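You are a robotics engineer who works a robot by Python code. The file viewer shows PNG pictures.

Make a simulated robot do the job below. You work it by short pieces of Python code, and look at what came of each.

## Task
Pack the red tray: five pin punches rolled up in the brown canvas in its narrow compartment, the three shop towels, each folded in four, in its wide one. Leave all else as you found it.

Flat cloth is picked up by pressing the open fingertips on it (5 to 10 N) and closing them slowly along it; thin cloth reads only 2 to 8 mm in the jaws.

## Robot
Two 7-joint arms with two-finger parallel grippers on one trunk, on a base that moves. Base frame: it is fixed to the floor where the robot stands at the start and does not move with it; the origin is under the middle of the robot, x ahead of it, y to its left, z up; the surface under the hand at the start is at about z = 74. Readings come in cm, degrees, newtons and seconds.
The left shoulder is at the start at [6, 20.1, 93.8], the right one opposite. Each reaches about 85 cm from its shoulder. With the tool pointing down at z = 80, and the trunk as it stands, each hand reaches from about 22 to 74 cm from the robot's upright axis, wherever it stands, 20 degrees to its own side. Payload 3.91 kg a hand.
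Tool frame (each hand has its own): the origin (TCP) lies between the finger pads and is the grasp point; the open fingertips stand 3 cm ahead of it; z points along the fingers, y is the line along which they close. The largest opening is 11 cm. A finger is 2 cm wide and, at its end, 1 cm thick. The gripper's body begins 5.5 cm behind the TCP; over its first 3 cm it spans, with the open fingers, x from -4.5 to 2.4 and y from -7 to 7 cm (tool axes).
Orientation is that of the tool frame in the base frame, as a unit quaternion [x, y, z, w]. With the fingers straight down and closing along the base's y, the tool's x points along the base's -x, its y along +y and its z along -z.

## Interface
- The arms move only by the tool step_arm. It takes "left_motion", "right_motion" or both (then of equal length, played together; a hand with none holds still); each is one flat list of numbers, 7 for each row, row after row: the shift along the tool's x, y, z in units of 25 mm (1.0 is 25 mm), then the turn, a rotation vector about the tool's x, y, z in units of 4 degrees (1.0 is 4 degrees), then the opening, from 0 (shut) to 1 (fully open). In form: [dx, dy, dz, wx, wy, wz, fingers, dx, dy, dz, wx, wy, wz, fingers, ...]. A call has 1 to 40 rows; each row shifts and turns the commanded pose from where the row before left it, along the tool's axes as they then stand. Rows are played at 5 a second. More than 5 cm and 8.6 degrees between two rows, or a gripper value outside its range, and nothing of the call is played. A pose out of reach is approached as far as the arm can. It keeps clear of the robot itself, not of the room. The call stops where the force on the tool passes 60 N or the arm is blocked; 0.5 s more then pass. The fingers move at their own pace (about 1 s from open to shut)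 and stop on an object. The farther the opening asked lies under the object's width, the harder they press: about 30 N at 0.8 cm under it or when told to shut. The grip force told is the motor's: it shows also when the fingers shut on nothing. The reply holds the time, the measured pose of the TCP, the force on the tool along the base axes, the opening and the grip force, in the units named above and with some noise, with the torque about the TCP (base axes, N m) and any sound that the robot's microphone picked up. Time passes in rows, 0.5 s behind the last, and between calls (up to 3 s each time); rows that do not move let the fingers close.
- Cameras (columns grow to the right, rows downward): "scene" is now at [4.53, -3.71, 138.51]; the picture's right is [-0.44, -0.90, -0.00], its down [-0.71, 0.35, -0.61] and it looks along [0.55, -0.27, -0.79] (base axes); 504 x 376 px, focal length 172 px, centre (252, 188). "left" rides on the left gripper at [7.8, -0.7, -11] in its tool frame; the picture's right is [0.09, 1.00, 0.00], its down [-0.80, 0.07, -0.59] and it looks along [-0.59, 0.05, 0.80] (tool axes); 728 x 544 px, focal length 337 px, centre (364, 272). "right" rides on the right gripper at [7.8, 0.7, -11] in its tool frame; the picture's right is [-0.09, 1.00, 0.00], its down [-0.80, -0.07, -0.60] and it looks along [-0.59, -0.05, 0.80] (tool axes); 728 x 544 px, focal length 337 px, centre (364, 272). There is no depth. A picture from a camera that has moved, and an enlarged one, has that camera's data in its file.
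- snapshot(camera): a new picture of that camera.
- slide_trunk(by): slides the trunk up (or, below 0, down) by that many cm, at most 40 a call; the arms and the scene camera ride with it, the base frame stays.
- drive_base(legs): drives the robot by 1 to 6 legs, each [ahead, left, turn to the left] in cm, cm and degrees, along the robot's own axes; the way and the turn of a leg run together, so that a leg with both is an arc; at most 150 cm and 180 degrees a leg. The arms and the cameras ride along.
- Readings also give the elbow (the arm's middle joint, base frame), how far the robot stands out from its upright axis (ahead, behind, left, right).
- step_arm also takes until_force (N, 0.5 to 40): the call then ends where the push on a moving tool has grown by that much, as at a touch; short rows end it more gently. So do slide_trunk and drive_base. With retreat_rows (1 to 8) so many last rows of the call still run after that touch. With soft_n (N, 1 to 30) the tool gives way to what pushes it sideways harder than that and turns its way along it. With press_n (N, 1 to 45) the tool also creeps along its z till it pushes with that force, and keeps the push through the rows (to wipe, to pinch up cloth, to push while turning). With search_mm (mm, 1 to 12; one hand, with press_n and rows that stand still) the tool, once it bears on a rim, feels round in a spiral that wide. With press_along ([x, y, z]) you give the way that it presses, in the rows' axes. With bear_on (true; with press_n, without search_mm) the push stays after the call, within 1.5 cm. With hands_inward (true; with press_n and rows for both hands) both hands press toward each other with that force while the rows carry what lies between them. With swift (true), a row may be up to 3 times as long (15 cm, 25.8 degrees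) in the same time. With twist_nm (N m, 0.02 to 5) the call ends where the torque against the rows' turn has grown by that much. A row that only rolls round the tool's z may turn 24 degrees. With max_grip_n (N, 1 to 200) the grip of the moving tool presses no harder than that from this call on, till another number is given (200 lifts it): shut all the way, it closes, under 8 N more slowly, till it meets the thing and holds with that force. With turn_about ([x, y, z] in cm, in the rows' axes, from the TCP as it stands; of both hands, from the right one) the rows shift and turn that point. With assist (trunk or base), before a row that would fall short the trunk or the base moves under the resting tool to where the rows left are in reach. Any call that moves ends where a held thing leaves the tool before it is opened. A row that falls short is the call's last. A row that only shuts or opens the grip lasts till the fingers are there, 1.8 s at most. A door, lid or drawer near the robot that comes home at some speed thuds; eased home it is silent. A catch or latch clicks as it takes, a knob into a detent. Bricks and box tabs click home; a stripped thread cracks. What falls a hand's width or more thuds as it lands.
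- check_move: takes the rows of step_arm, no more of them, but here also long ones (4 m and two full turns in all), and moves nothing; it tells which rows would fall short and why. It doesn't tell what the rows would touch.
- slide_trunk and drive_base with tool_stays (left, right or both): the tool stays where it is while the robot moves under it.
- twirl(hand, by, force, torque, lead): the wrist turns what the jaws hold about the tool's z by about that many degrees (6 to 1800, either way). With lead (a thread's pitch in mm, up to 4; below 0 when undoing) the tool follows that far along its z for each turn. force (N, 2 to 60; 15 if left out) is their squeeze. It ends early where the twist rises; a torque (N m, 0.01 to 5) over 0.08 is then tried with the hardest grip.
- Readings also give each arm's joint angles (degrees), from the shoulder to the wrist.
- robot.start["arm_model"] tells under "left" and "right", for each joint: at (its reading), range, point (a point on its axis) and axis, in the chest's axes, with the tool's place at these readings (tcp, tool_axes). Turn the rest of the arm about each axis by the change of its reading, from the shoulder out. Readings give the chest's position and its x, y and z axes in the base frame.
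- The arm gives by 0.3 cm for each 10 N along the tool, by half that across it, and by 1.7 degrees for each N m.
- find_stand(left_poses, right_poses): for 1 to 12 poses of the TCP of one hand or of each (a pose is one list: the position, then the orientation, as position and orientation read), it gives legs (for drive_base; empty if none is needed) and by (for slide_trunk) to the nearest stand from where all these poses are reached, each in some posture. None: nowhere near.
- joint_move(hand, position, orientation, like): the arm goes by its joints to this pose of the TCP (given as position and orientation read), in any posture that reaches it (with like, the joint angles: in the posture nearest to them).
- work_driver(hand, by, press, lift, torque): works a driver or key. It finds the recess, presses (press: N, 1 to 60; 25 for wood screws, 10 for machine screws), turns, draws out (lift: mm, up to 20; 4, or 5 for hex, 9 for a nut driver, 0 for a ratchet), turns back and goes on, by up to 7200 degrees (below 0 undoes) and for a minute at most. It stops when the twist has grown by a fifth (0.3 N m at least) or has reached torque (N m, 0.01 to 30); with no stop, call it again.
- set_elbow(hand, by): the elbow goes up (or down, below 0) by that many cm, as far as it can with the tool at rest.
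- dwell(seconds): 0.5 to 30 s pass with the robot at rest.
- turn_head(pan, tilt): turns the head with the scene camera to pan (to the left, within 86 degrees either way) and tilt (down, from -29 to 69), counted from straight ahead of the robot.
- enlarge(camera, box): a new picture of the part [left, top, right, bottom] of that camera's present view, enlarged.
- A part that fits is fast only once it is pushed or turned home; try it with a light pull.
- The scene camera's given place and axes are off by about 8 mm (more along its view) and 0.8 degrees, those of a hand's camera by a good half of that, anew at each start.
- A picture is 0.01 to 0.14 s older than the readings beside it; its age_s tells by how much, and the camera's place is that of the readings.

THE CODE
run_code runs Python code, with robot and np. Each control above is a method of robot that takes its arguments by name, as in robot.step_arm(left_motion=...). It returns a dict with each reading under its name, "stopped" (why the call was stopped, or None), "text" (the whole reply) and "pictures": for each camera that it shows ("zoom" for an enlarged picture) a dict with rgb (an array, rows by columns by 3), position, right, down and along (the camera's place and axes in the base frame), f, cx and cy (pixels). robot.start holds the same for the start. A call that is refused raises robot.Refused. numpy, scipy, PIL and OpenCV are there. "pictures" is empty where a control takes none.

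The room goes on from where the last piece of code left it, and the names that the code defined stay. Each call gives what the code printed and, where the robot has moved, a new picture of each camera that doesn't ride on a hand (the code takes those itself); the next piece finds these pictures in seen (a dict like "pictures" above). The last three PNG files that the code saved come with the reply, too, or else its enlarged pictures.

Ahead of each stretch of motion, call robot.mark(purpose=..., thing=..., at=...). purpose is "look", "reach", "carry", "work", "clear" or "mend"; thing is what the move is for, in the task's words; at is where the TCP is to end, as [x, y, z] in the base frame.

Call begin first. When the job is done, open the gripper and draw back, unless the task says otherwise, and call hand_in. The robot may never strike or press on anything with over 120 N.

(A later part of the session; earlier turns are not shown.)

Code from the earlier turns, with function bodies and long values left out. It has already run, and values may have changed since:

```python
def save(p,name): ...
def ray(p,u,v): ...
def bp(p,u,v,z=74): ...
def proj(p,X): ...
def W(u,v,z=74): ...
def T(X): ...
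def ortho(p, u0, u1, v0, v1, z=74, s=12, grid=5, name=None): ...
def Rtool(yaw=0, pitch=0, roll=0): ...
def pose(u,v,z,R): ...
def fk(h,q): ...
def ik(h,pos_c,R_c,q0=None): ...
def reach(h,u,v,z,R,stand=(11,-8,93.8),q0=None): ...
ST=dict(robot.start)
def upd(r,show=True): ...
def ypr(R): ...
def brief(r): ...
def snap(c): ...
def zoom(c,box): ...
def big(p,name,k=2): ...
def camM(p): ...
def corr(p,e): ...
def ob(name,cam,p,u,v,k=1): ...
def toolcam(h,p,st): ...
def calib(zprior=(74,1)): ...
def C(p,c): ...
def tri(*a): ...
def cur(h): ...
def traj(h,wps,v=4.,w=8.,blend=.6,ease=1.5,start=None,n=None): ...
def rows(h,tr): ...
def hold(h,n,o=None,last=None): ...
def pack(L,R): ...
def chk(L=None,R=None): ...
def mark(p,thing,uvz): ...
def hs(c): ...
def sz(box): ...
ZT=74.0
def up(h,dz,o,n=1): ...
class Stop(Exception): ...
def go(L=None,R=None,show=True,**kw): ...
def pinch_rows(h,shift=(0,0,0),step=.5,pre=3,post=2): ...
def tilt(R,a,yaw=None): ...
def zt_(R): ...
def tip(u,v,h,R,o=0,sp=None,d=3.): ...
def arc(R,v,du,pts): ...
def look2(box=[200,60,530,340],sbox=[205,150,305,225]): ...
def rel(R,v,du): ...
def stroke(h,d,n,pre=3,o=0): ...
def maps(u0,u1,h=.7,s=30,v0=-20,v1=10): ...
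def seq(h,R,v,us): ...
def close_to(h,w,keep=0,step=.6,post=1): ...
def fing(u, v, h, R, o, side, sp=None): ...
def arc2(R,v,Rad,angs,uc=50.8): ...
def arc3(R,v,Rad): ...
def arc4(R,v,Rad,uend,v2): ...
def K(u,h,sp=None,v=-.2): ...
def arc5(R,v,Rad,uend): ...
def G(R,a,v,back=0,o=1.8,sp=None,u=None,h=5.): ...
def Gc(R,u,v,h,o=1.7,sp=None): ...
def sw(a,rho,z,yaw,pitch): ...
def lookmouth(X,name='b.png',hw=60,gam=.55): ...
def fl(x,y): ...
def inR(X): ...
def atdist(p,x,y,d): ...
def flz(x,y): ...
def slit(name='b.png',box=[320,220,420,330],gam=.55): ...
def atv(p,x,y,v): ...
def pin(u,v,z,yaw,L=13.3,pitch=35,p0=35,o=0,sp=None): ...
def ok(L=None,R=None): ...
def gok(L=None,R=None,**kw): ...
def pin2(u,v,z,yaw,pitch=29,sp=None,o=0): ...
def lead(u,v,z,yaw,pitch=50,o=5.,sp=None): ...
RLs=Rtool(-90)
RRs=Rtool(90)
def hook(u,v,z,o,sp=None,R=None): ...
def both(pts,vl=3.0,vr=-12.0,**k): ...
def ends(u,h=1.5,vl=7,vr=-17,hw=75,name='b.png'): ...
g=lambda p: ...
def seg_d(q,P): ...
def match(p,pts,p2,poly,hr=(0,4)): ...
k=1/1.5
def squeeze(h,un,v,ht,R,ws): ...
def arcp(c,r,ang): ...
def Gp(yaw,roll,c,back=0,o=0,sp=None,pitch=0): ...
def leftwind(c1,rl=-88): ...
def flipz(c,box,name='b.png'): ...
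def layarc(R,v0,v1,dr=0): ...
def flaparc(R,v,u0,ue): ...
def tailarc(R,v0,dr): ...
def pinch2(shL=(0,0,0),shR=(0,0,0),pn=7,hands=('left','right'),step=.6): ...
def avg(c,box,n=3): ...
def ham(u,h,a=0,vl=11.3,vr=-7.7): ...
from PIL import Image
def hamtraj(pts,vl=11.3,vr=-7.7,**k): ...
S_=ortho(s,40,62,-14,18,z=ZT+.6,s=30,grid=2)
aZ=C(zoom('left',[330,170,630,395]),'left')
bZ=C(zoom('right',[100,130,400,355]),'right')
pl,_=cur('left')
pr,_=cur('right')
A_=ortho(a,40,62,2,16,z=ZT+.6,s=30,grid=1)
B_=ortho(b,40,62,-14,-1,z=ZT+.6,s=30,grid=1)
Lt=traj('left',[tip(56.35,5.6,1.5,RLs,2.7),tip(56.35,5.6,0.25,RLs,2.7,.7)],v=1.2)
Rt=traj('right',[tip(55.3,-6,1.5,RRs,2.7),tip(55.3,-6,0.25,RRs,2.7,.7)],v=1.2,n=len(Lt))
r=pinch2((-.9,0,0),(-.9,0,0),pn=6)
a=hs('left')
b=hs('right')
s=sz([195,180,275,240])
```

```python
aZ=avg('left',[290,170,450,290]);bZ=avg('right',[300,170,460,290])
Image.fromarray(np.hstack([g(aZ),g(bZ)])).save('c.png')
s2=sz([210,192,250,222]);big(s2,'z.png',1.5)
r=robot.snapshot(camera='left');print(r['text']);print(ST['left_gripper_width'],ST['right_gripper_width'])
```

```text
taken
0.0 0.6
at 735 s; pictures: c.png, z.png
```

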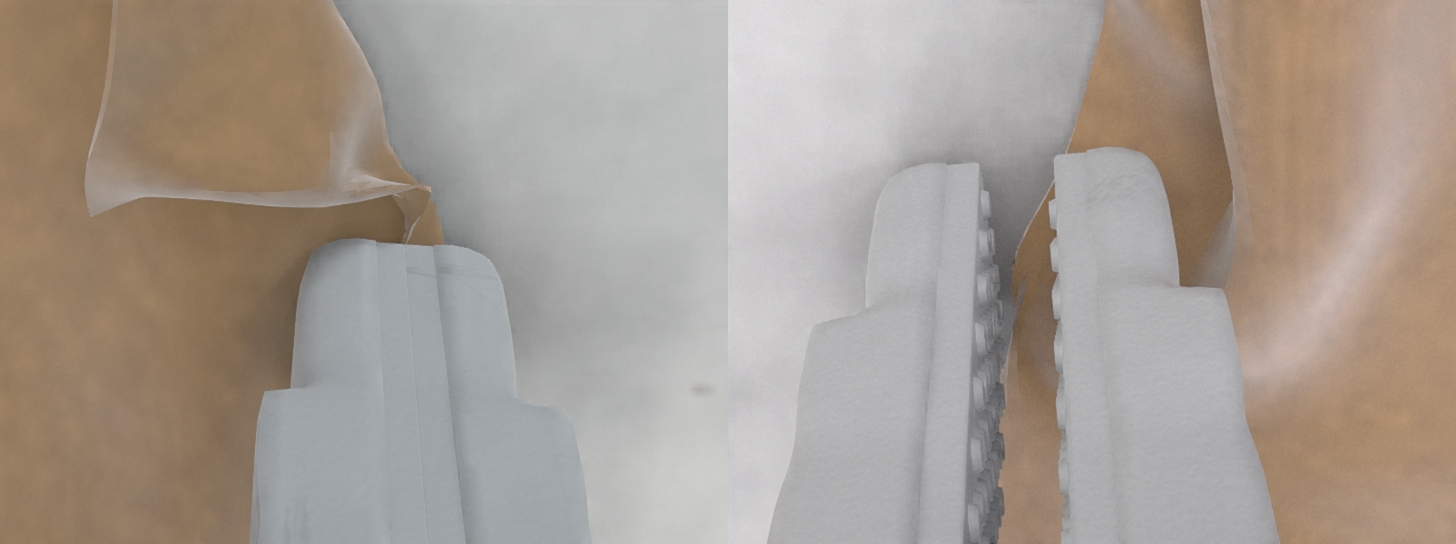

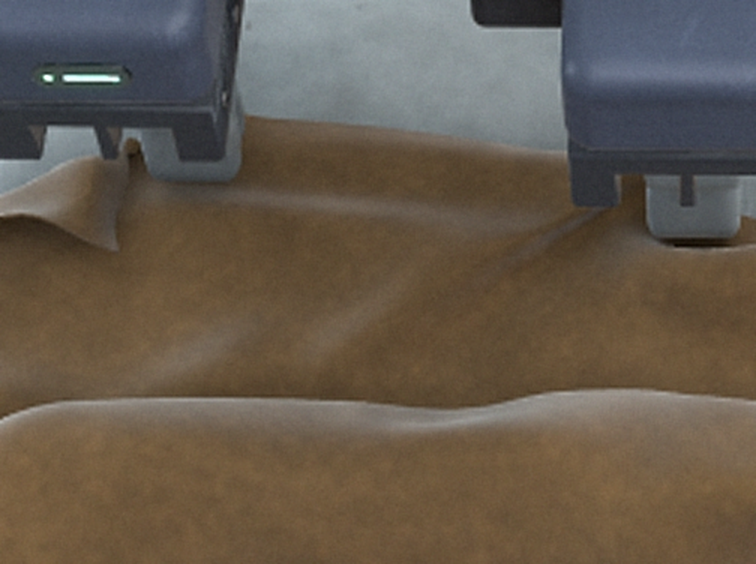

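```python
p,R=cur('right');r=go(None,[(p+[0,0,-.12],R,.92)],show=False)
p,R=cur('right');r=go(None,[(p,R,0),(p,R,0)],show=False);print(r['right_gripper_width'],r['right_grip_force'])
mark('work','brown canvas',(45,-6,80.5))
Lt=traj('left',[tip(54.6,5.6,2.0,tilt(RLs,4,0),0),tip(52.8,5.6,4.2,tilt(RLs,9,0),0)],v=1.0);Rt=traj('right',[tip(53.7,-6,1.9,tilt(RRs,4,0),0),tip(52.0,-6,3.8,tilt(RRs,9,0),0)],v=1.0,n=len(Lt))
r=gok(Lt,Rt)
a=hs('left');b=hs('right');Image.fromarray(np.hstack([g(a),g(b)])).save('b.png');s=sz([195,180,275,240]);big(s,'z.png',1.5)
```

```text
0.72 9.2
t=742.8 stop=None
 left: uvz=[52.31  5.58 81.23] z=[ 0.16 -0.   -0.99] y=[0.99 0.   0.16] F=[0.8 0.4 0.7] w=0.0 g=16.6 q=[-36, 29, -25, 118, -18, 33, -62]
 right: uvz=[51.49 -5.99 80.65] z=[ 0.16  0.   -0.99] y=[-0.99  0.   -0.16] F=[ 0.4  0.2 -1.3] w=0.16 g=29.8 q=[-44, 41, -11, 107, -23, 39, -36] 
  ["left joints allow a turn about the tool's z of: [130.0, -140.0]", "right joints allow a turn about the tool's z of: [160.0, -160.0]"] chest z 93.91
at 743 s; pictures: scene, b.png, z.png
```

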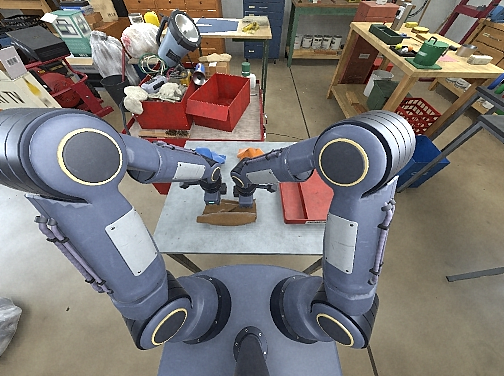

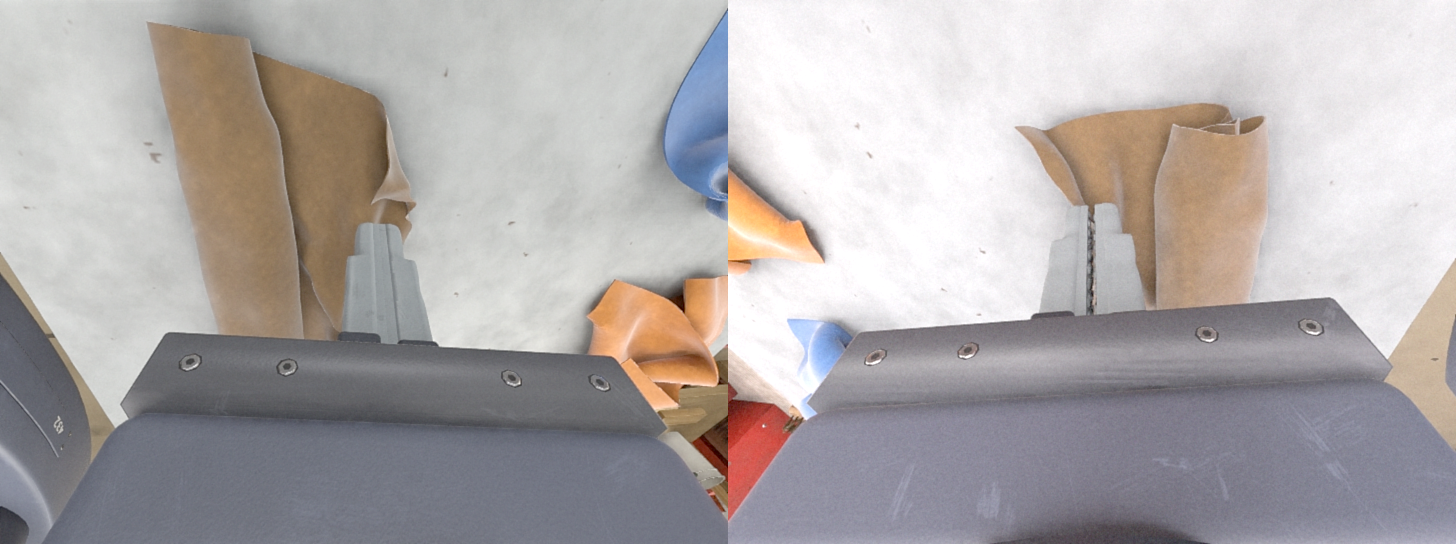

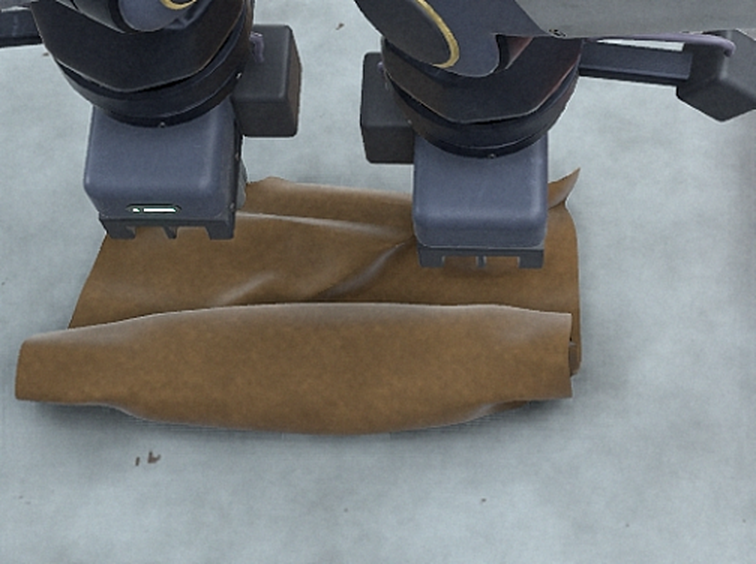

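```python
mark('work','brown canvas',(42.8,-6,79.5))
Lt=traj('left',[tip(50,5.6,5.6,tilt(RLs,14,0),0),tip(47,5.6,5.2,tilt(RLs,18,0),0),tip(44.8,5.6,3.8,tilt(RLs,20,0),0),tip(43.7,5.6,2.9,tilt(RLs,20,0),0)],v=1.0)
Rt=traj('right',[tip(49.6,-6,5.3,tilt(RRs,14,0),0),tip(46.8,-6,5.0,tilt(RRs,18,0),0),tip(44.8,-6,3.8,tilt(RRs,20,0),0),tip(43.8,-6,3.0,tilt(RRs,20,0),0)],v=1.0,n=len(Lt))
r=gok(Lt,Rt,until_force=6)
a=hs('left');b=hs('right');Image.fromarray(np.hstack([g(a),g(b)])).save('b.png');s=sz([195,180,275,240]);big(s,'z.png',1.5)
```

```text
t=747.7 stop=None
 left: uvz=[42.67  5.73 79.63] z=[ 0.34  0.   -0.94] y=[ 0.94 -0.    0.34] F=[ 1.  -0.2  0.7] w=0.0 g=16.3 q=[-67, 26, -49, 143, -41, 9, -31]
 right: uvz=[42.81 -5.94 79.84] z=[ 0.34 -0.   -0.94] y=[-0.94  0.   -0.34] F=[ 0.6  0.7 -0.9] w=0.16 g=30.1 q=[-70, 39, -24, 126, -36, 23, -8] 
  ["left joints allow a turn about the tool's z of: [160.0, -150.0]", "right joints allow a turn about the tool's z of: [130.0, -160.0]"] chest z 93.91
at 748 s; pictures: scene, b.png, z.png
```

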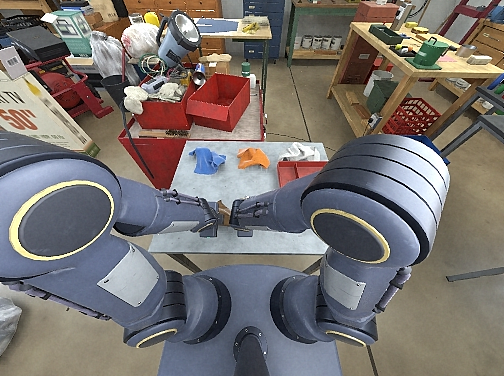

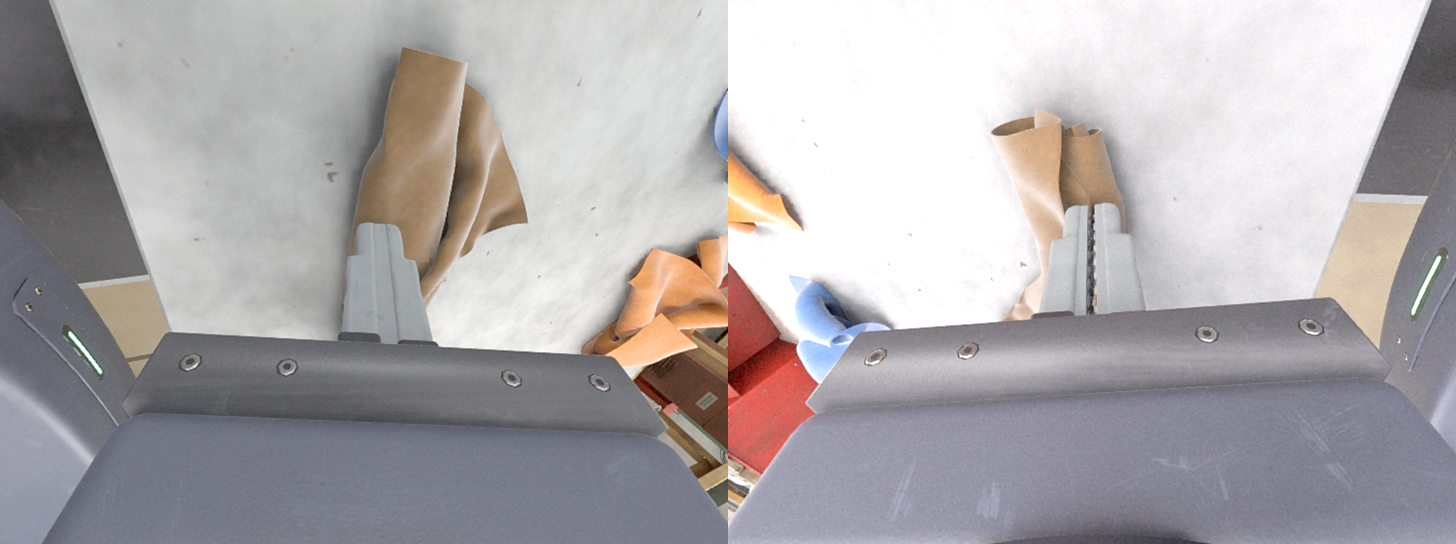

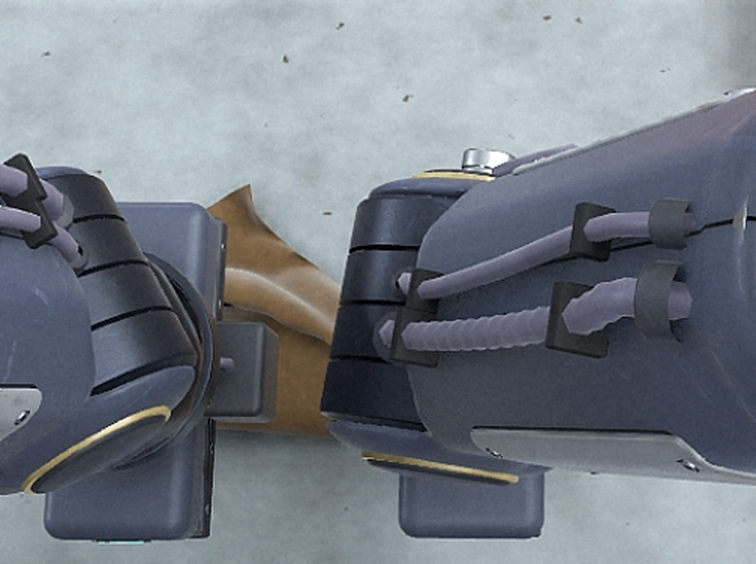

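```python
aZ=avg('left',[330,30,630,320]);Image.fromarray(g(aZ)).save('c.png')
A_=ortho(a,40,58,-2,16,z=ZT+.4,s=36,grid=1);S_=ortho(s,40,58,-2,16,z=ZT+.4,s=36,grid=1);Image.fromarray(np.hstack([A_,S_])).save('a.png')
print(tri((a,527,222),(s,249*k,184*k)))
```

```text
(array([54.45,  5.01, 75.9 ]), np.float64(0.07))
at 748 s; pictures: c.png, a.png
```

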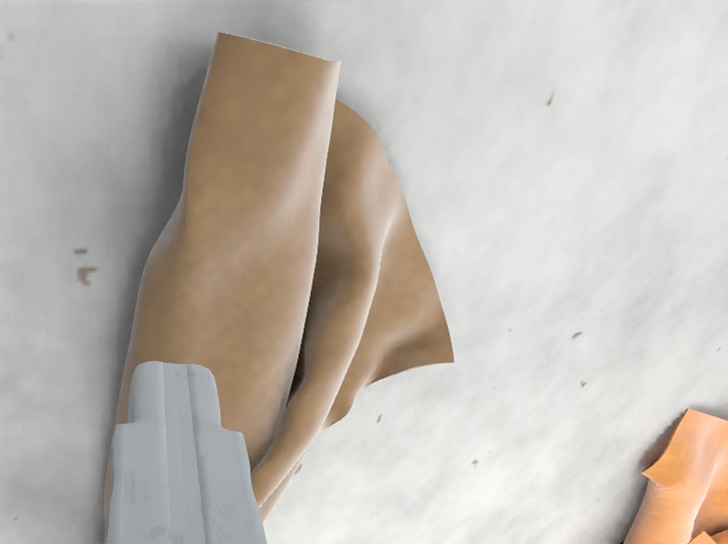

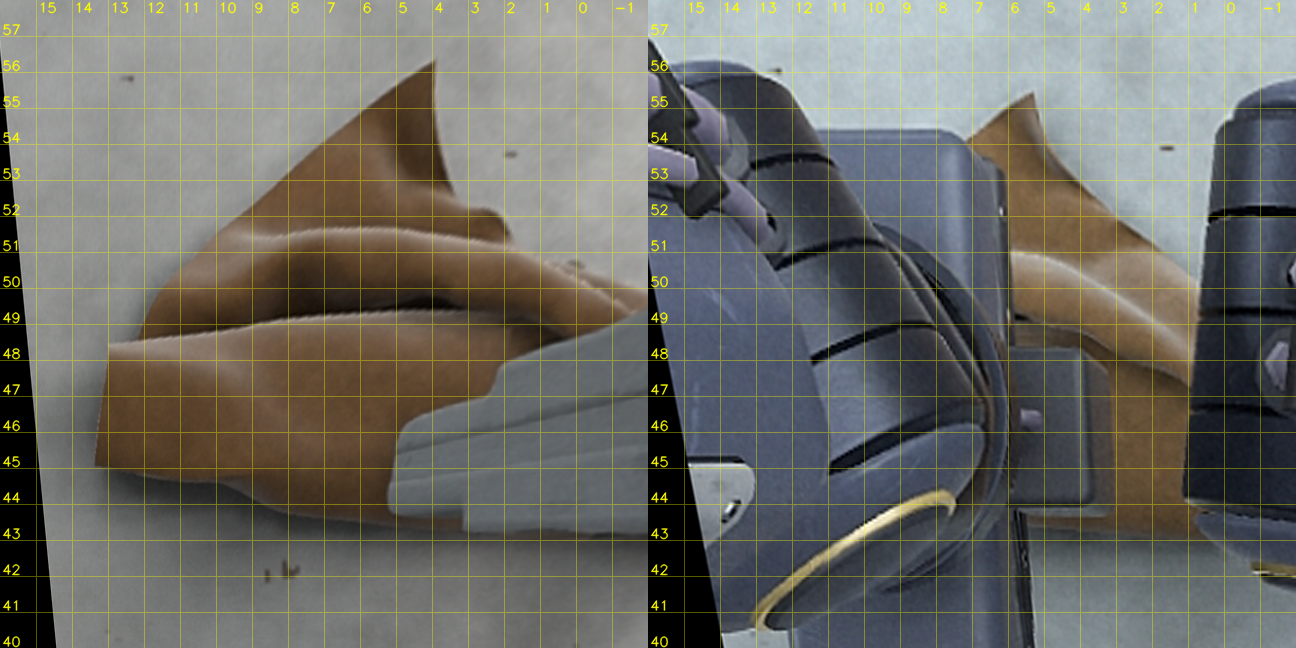

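```python
mark('mend','brown canvas',(53.6,4.9,77.25))
Rc=Rtool(-127)
Lt=traj('left',[tip(45,6,4.8,tilt(RLs,14,0),1.5),tip(51.5,5.5,4.8,Rtool(-120),3.2),tip(53.65,4.9,3.2,Rc,3.2)],v=2.5)
r=gok(Lt,None)
a=hs('left');aZ=avg('left',[260,130,520,325]);Image.fromarray(np.hstack([g(a),g(aZ)])).save('b.png');s=sz([195,180,275,240]);big(s,'z.png',1.5)
ortho(aZ,47,59,-1,13,z=ZT+1.0,s=40,grid=1,name='a.png');
```

```text
t=749.6 stop=None
 left: uvz=[53.7   4.86 80.16] z=[-0.  0. -1.] y=[ 0.8 -0.6 -0. ] F=[0.7 0.3 0.3] w=3.2 g=0.1 q=[-23, 34, -11, 108, -19, 45, -99]
 right: uvz=[42.81 -5.94 79.86] z=[ 0.34 -0.   -0.94] y=[-0.94  0.   -0.34] F=[ 0.5  0.8 -1.2] w=0.16 g=29.9 q=[-70, 39, -24, 126, -36, 23, -8] 
  ["left joints allow a turn about the tool's z of: [100.0, -230.0]"] chest z 93.91
at 750 s; pictures: scene, b.png, z.png, a.png
```

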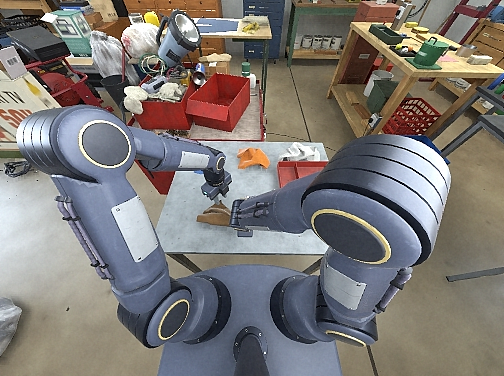

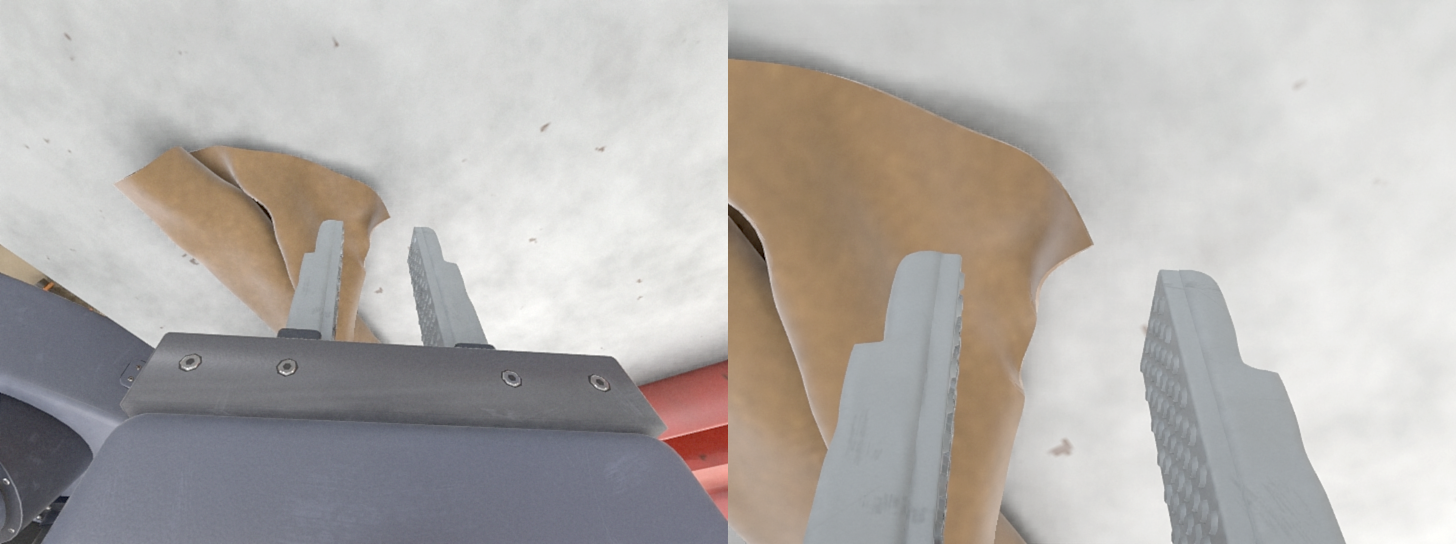

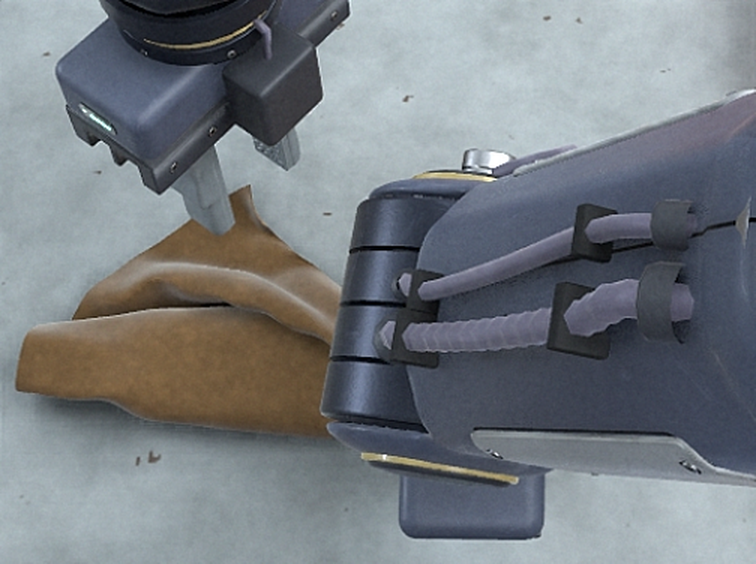

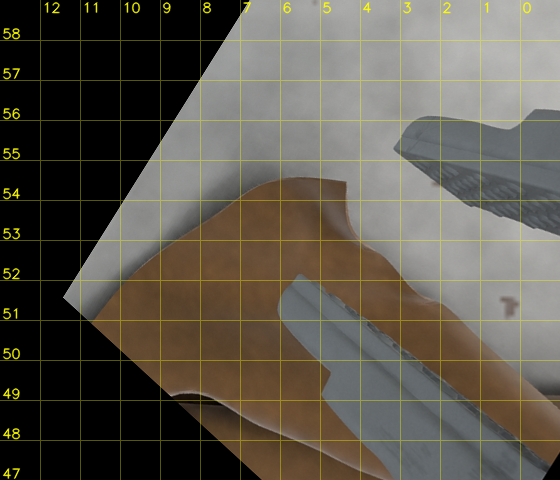

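```python
r=gok(traj('left',[tip(53.65,5.2,1.5,Rc,3.2),tip(53.65,5.2,0.25,Rc,3.2,.7)],v=1.2),None,until_force=6,show=False)
r=pinch2((-.4,.3,0),pn=4,hands=('left',),step=.7)
a=hs('left');aZ=avg('left',[260,130,520,325]);Image.fromarray(np.hstack([g(a),g(aZ)])).save('b.png');s=sz([195,180,275,240]);big(s,'z.png',1.5)
```

```text
{'left': (0.16, 27.8, array([53.24,  5.51, 77.23]))}
at 754 s; pictures: scene, b.png, z.png
```

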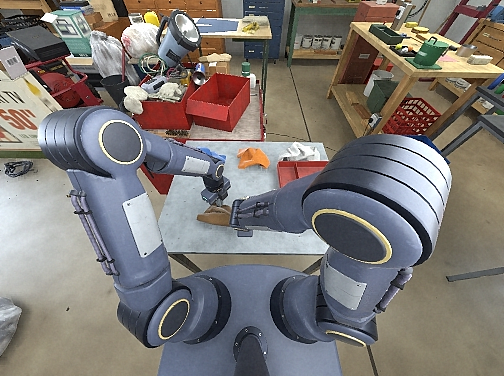

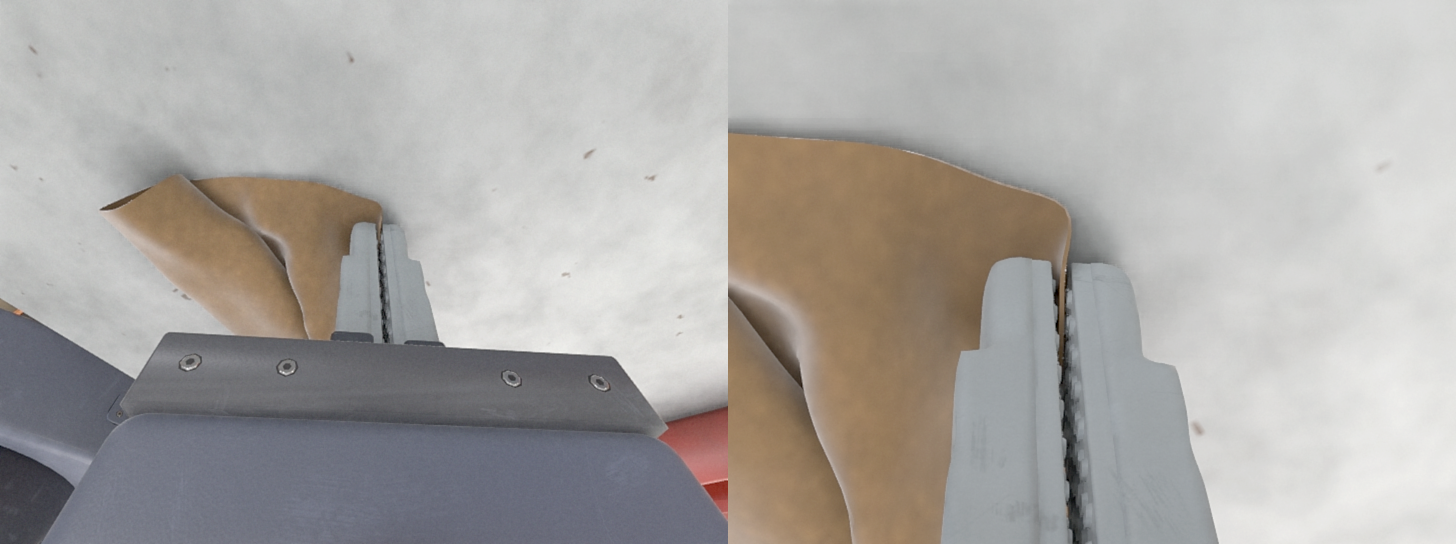

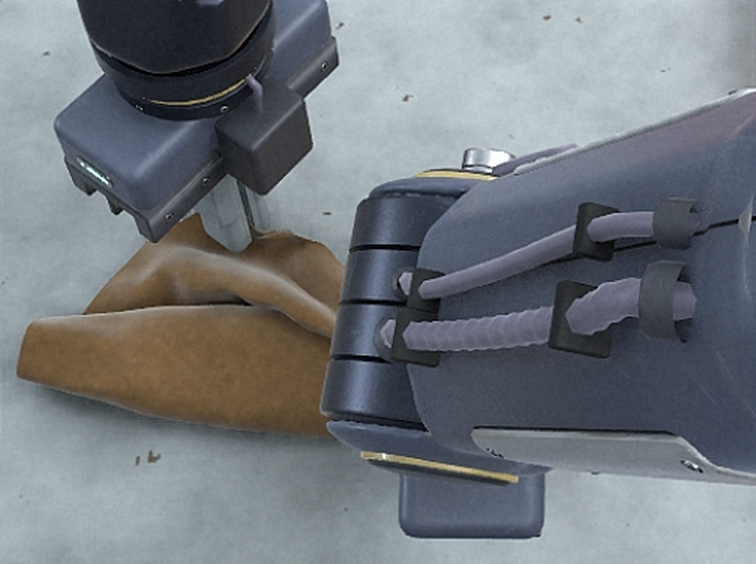

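```python
mark('work','brown canvas',(42.5,9.8,79.3))
Lt=traj('left',[tip(52,7,3.8,Rtool(-118),0),tip(49,8.7,6,tilt(Rtool(-104),6,0),0),tip(45.5,9.6,5,tilt(Rtool(-94),12,0),0),tip(43.4,9.8,2.6,tilt(RLs,16,0),0)],v=1.3)
r=gok(Lt,None)
a=hs('left');b=hs('right');Image.fromarray(np.hstack([g(a),g(b)])).save('b.png');s=sz([195,180,275,240]);big(s,'z.png',1.5)
```

```text
t=757.0 stop=None
 left: uvz=[42.53  9.82 79.59] z=[ 0.28 -0.   -0.96] y=[ 0.96 -0.    0.28] F=[0.7 0.2 0.6] w=0.16 g=27.4 q=[-48, 17, -39, 143, -47, 16, -38]
 right: uvz=[42.82 -5.93 79.85] z=[ 0.34 -0.   -0.94] y=[-0.94  0.   -0.34] F=[ 0.5  0.9 -1.2] w=0.16 g=30.5 q=[-70, 39, -24, 126, -36, 24, -8] 
  ["left joints allow a turn about the tool's z of: [150.0, -300.0]"] chest z 93.87
at 757 s; pictures: scene, b.png, z.png
```

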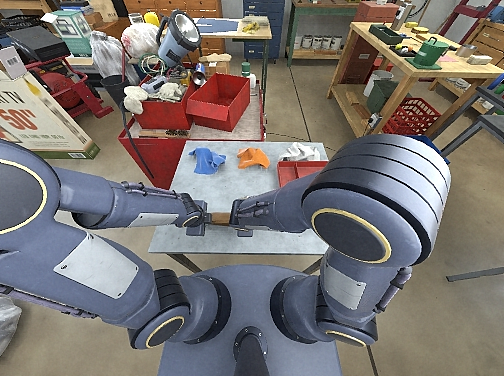

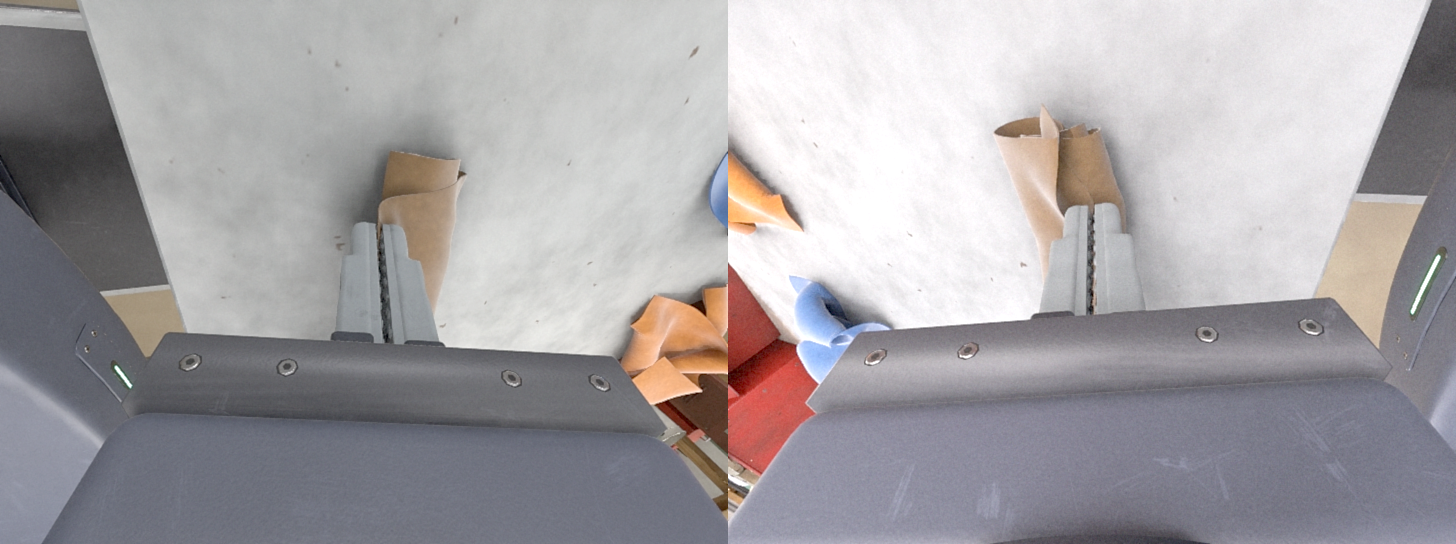

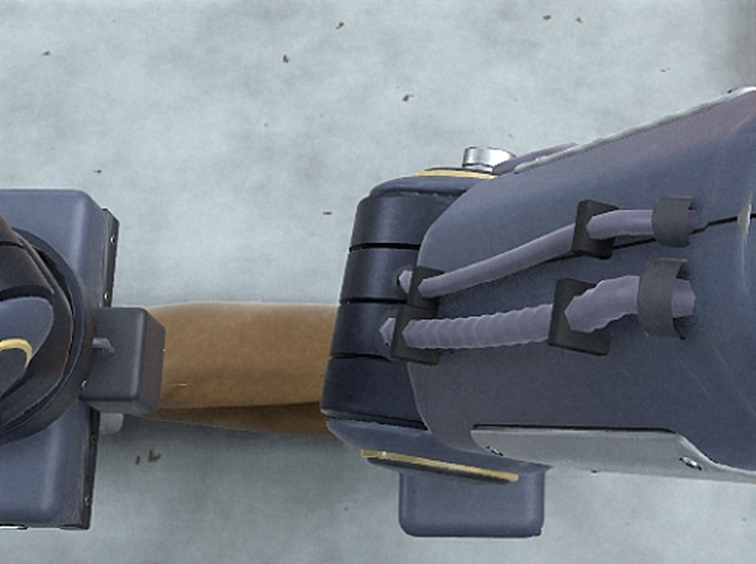

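```python
mark('work','brown canvas',(41.9,-6,78.8))
Lt=traj('left',[tip(42.7,9.8,1.8,tilt(RLs,14,0),0),tip(42.5,9.8,0.9,tilt(RLs,12,0),0)],v=.6)
Rt=traj('right',[tip(42.8,-6,2.5,tilt(RRs,16,0),0),tip(42.1,-6,1.5,tilt(RRs,12,0),0)],n=len(Lt))
r=gok(Lt,Rt,show=False)
mark('clear','brown canvas',(45,-7.7,82.5))
Lt=traj('left',[tip(41.9,9.8,1.0,tilt(RLs,10,0),1.3,.5),tip(41.2,9.8,2.2,tilt(RLs,8,0),1.5,1),tip(41.5,10.2,5.3,tilt(RLs,4,0),3),tip(45,11.3,5.6,RLs,7)],v=2)
Rt=traj('right',[tip(41.5,-6,1.6,tilt(RRs,10,0),1.3,.5),tip(40.8,-6,2.6,tilt(RRs,8,0),1.5,1),tip(41.2,-6.4,5.5,tilt(RRs,4,0),3),tip(44.8,-7.7,5.6,RRs,7)],v=2,n=len(Lt))
r=gok(Lt,Rt)
a=hs('left');b=hs('right');Image.fromarray(np.hstack([g(a),g(b)])).save('b.png');s=sz([195,180,275,240]);big(s,'z.png',1.5)
```

```text
t=760.9 stop=None
 left: uvz=[45.02 11.31 82.58] z=[ 0. -0. -1.] y=[ 1. -0.  0.] F=[0.7 0.5 0.4] w=6.96 g=0.1 q=[-28, 16, -22, 126, -21, 43, -68]
 right: uvz=[44.81 -7.83 82.58] z=[ 0.  0. -1.] y=[-1. -0. -0.] F=[ 0.1  0.  -1.2] w=6.96 g=0.0 q=[-42, 34, -5, 114, -18, 46, -38] 
  ["left joints allow a turn about the tool's z of: [110.0, -320.0]", "right joints allow a turn about the tool's z of: [280.0, -170.0]"] chest z 93.87
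at 761 s; pictures: scene, b.png, z.png
```

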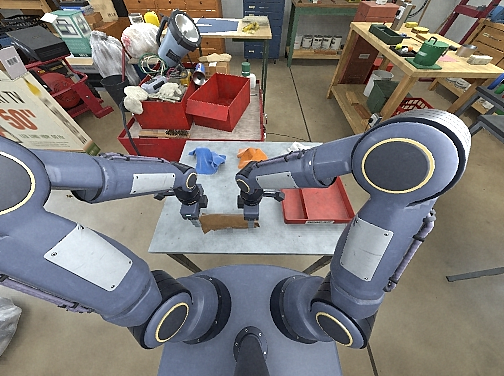

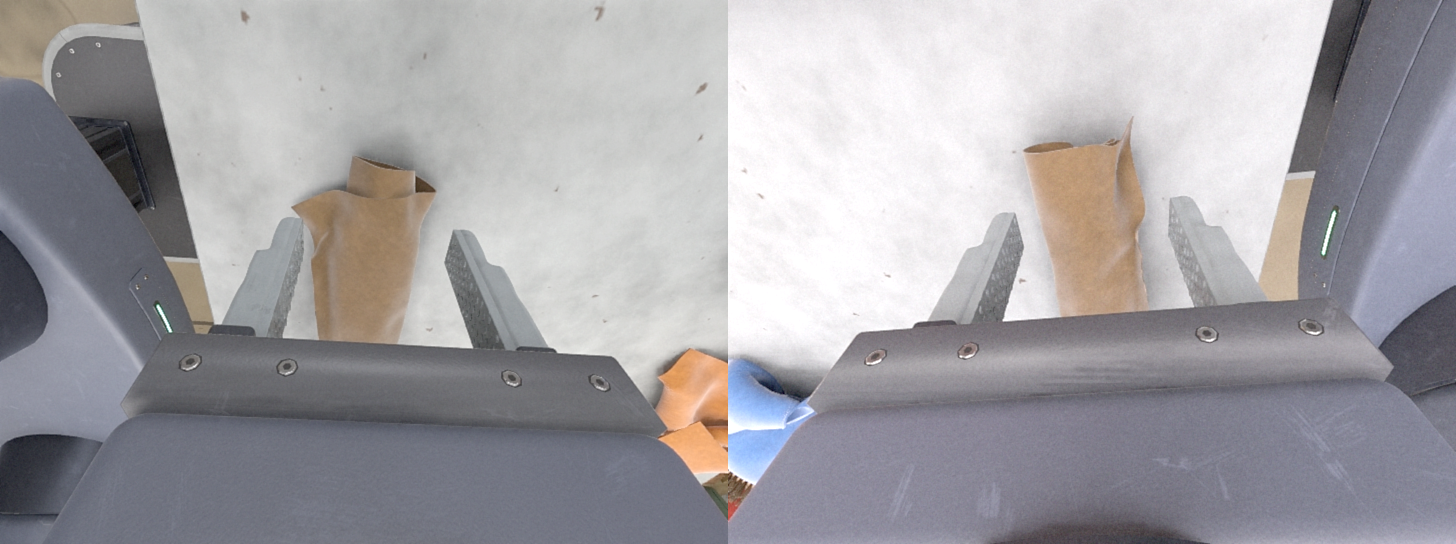

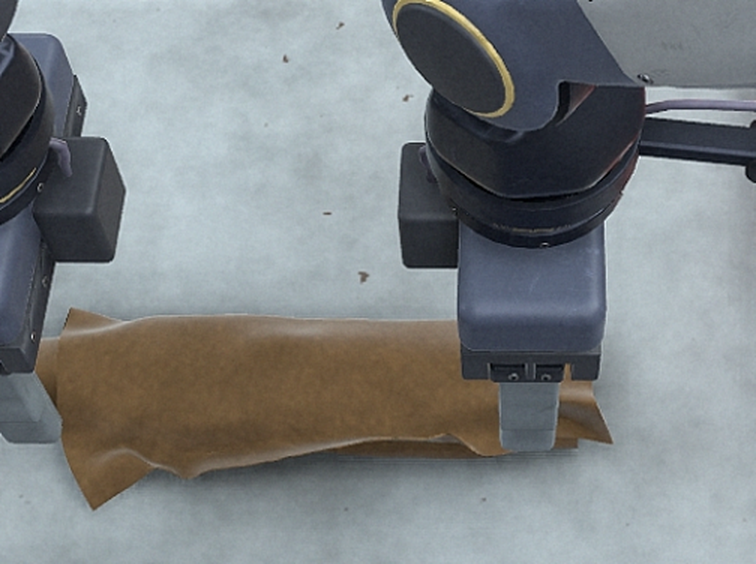

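```python
aZ=avg('left',[250,130,530,340]);bZ=avg('right',[230,100,530,325])
A_=ortho(aZ,38,52,2,16,z=ZT+1.2,s=40,grid=1);B_=ortho(bZ,38,52,-13,1,z=ZT+1.2,s=40,grid=1);Image.fromarray(np.hstack([A_,B_])).save('a.png')
Image.fromarray(np.hstack([g(aZ),g(bZ)])).save('c.png')
def pair(c,yaw,h,a=0,dl=9.3,dr=9.2,o=0):
    e=np.array([-np.sin(np.radians(yaw)),np.cos(np.radians(yaw))]);c=np.array(c,float)
    l=c+dl*e;r_=c-dr*e
    return tip(l[0],l[1],h,tilt(Rtool(-90+yaw),a,yaw),o),tip(r_[0],r_[1],h,tilt(Rtool(90+yaw),a,yaw),o)
def pairtraj(keys,n,ease=3,**kw):
    # keys: (cu,cv,yaw,h,a,weight) smooth spline through keys
    from scipy.interpolate import PchipInterpolator as PI
    K=np.array(keys,float);t=np.r_[0,np.cumsum(K[1:,5])];f=PI(t/t[-1],K[:,:5])
    tt=np.arange(1,n+1.);e=ease;s_=np.where(tt<e,tt**2/(2*e),np.where(tt>n-e,n-e-(n-tt)**2/(2*e),tt-e/2))/(n-e)
    ws=[pair(f(x)[:2],*f(x)[2:],**kw) for x in s_];return [w[0] for w in ws],[w[1] for w in ws]
Lt,Rt=pairtraj([(45,1.5,0,5.6,0,0),(50,-3,20,11,0,1),(58,-17,70,12,0,2),(60.2,-24.5,90,9,0,1),(60.2,-25.1,90,1.2,0,1)],30)
kw=dict(left_motion=rows('left',Lt),right_motion=rows('right',Rt));print(robot.check_move(**kw)['text'])
l,r_=pair((60.2,-25.1),90,1.2)
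def pose(w): return [float(x) for x in W(*w[0])]+[float(x) for x in w[1].as_quat()]
print(robot.find_stand(left_poses=[pose(l)],right_poses=[pose(r_)])['text'])
```

```text
every row is in reach
legs: [[7.5, 0.0, 0.0], [0.0, 0.0, 15.0]]
by: 10.0
at 761 s; pictures: scene, a.png, c.png
```

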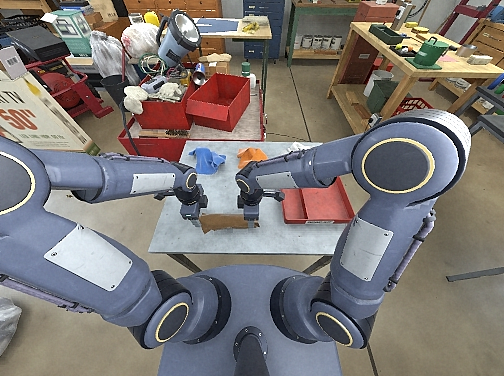

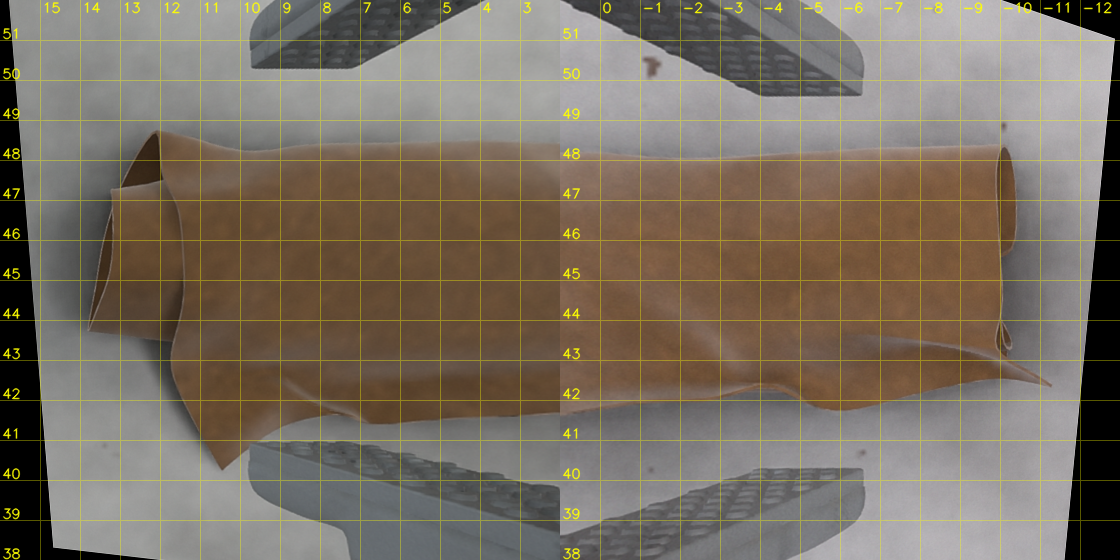

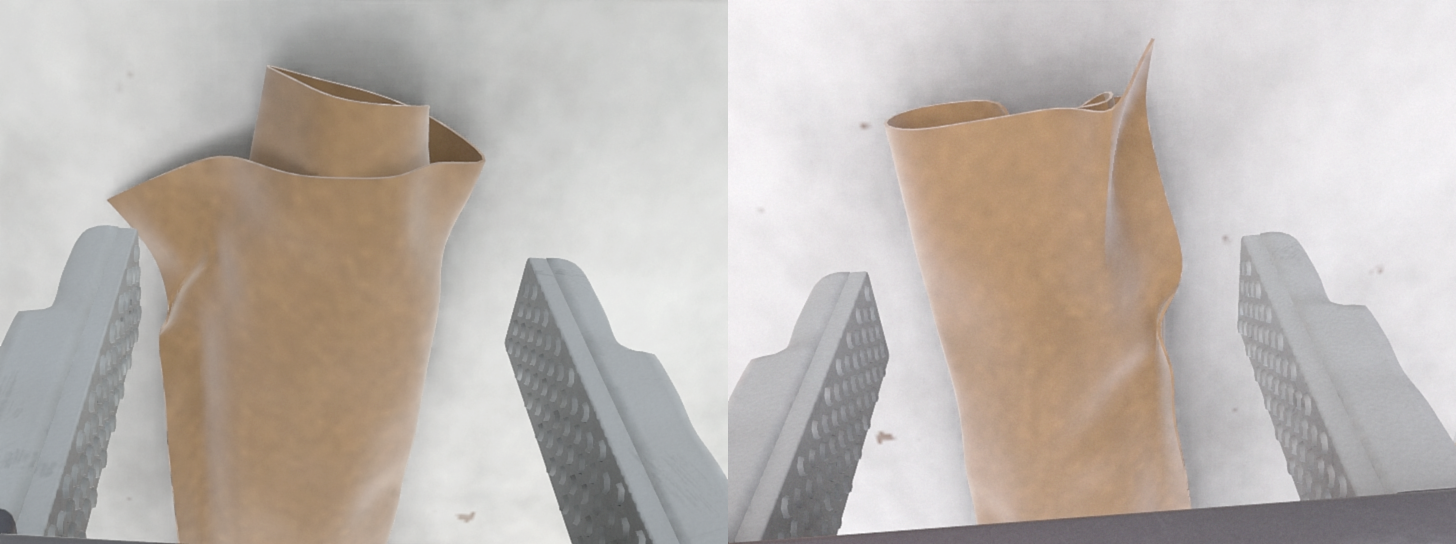

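```python
mark('reach','canvas roll',(45.6,-7.9,77.3))
Lt=traj('left',[tip(44.7,11.2,3.0,RLs,8.6),tip(44.7,11.2,0.3,RLs,8.6,1)],v=2);Rt=traj('right',[tip(45.1,-8.3,3.0,RRs,7.8),tip(45.1,-8.3,0.3,RRs,7.8,1)],n=len(Lt))
r=gok(Lt,Rt,until_force=7,show=False);print(cur('left')[0],cur('right')[0],r['stopped'])
assert not r['stopped']
r=pinch2((.8,-.35,0),(.5,.35,0),pn=4,step=.8)
a=hs('left');b=hs('right');Image.fromarray(np.hstack([g(a),g(b)])).save('b.png');s=sz([195,180,275,240]);big(s,'z.png',1.5);brief(r)
```

```text
[44.65047711 11.19497181 77.33      ] [45.07376273 -8.27250951 77.3       ] None
{'left': (0.72, 22.1, array([45.42, 10.9 , 77.36])), 'right': (0.44, 29.5, array([45.57, -8.03, 77.13]))}
t=776.7 stop=None
 left: uvz=[45.42 10.9  77.36] z=[-0.    0.01 -1.  ] y=[ 1. -0. -0.] F=[ 0.7  2.2 -0.1] w=0.72 g=22.1 q=[-26, 26, -23, 128, -20, 32, -68]
 right: uvz=[45.57 -8.03 77.13] z=[ 0.01 -0.   -1.  ] y=[-1.    0.   -0.01] F=[-0.2 -1.2 -1.7] w=0.44 g=29.5 q=[-40, 42, -7, 115, -21, 37, -37] 
  ["left joints allow a turn about the tool's z of: [130.0, -300.0]", "right joints allow a turn about the tool's z of: [280.0, -170.0]"] chest z 93.86
at 778 s; pictures: scene, b.png, z.png
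```

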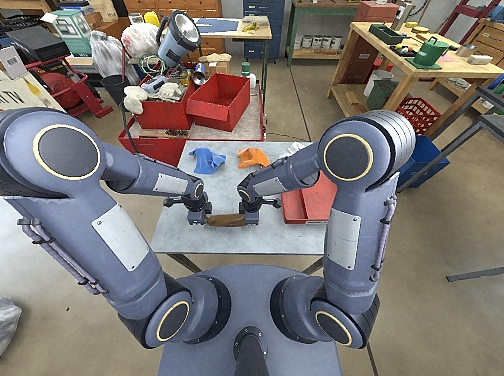

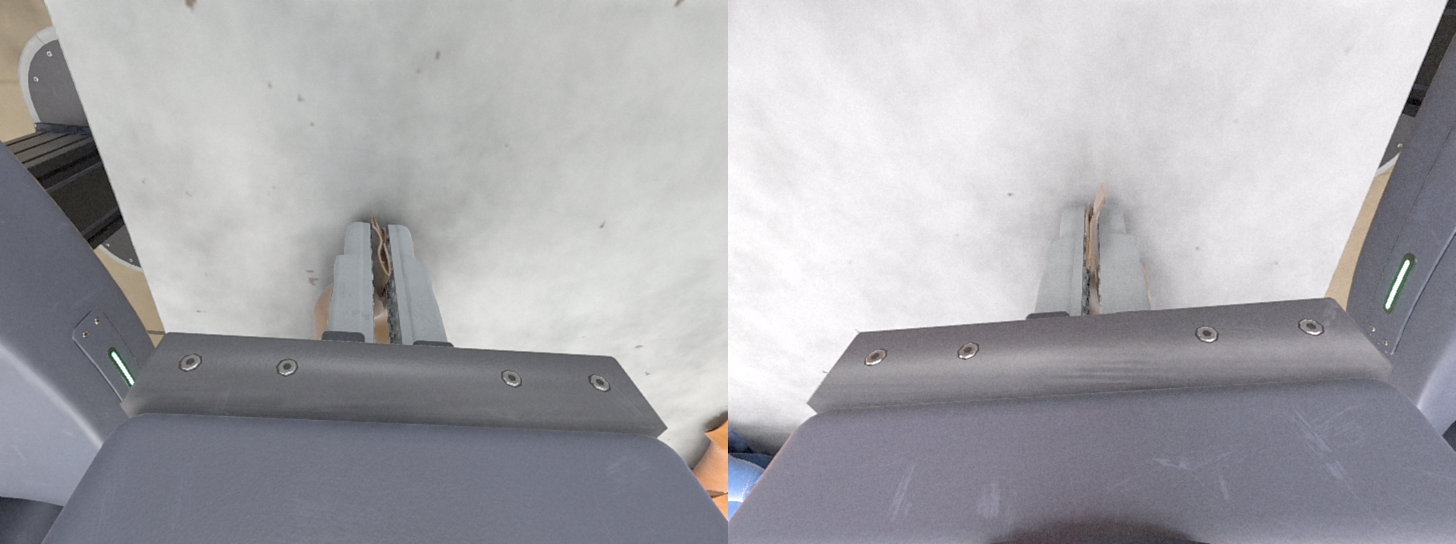

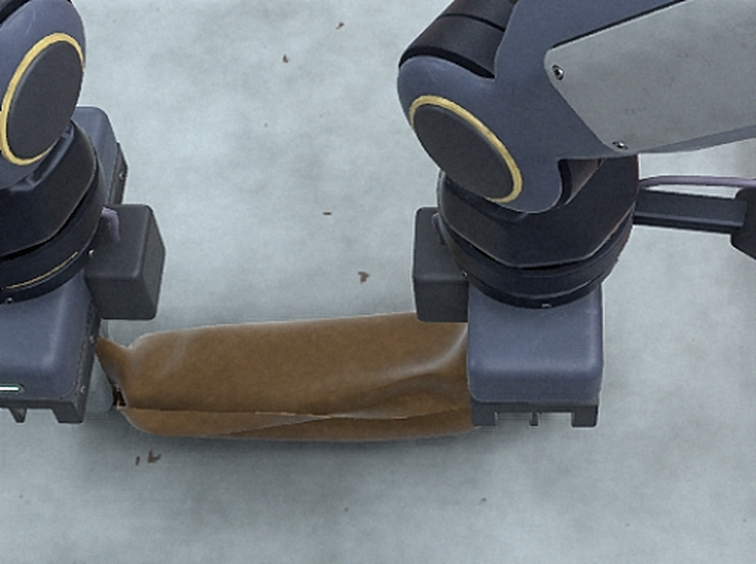

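```python
mark('carry','canvas roll',(69.5,-25.1,78.2))
PK=dict(dl=9.5,dr=9.5)
Lt,Rt=pairtraj([(45.5,1.43,0,0.25,0,0),(45.6,1.4,0,3.5,0,1),(46.6,0.6,4,7.5,0,1)],9,ease=2,**PK)
r=gok(Lt,Rt)
a=hs('left');b=hs('right');Image.fromarray(np.hstack([g(a),g(b)])).save('b.png');s=sz([195,170,275,230]);big(s,'z.png',1.5)
t_=sz([265,150,365,228]);ortho(t_,40,80,-52,-16,z=78,s=18,grid=2,name='a.png');
```

```text
t=780.2 stop=None
 left: uvz=[45.93 10.11 84.58] z=[-0.   -0.01 -1.  ] y=[ 1.    0.07 -0.  ] F=[ 0.6  0.3 -1.3] w=0.64 g=20.5 q=[-31, 15, -22, 123, -19, 48, -63]
 right: uvz=[47.36 -8.81 84.56] z=[-0.01 -0.   -1.  ] y=[-1.   -0.06  0.01] F=[-0.   0.8 -3.4] w=0.44 g=29.8 q=[-38, 32, -3, 109, -19, 52, -45] 
  ["left joints allow a turn about the tool's z of: [120.0, -320.0]", "right joints allow a turn about the tool's z of: [280.0, -160.0]"] chest z 93.87
at 780 s; pictures: scene, b.png, z.png, a.png
```

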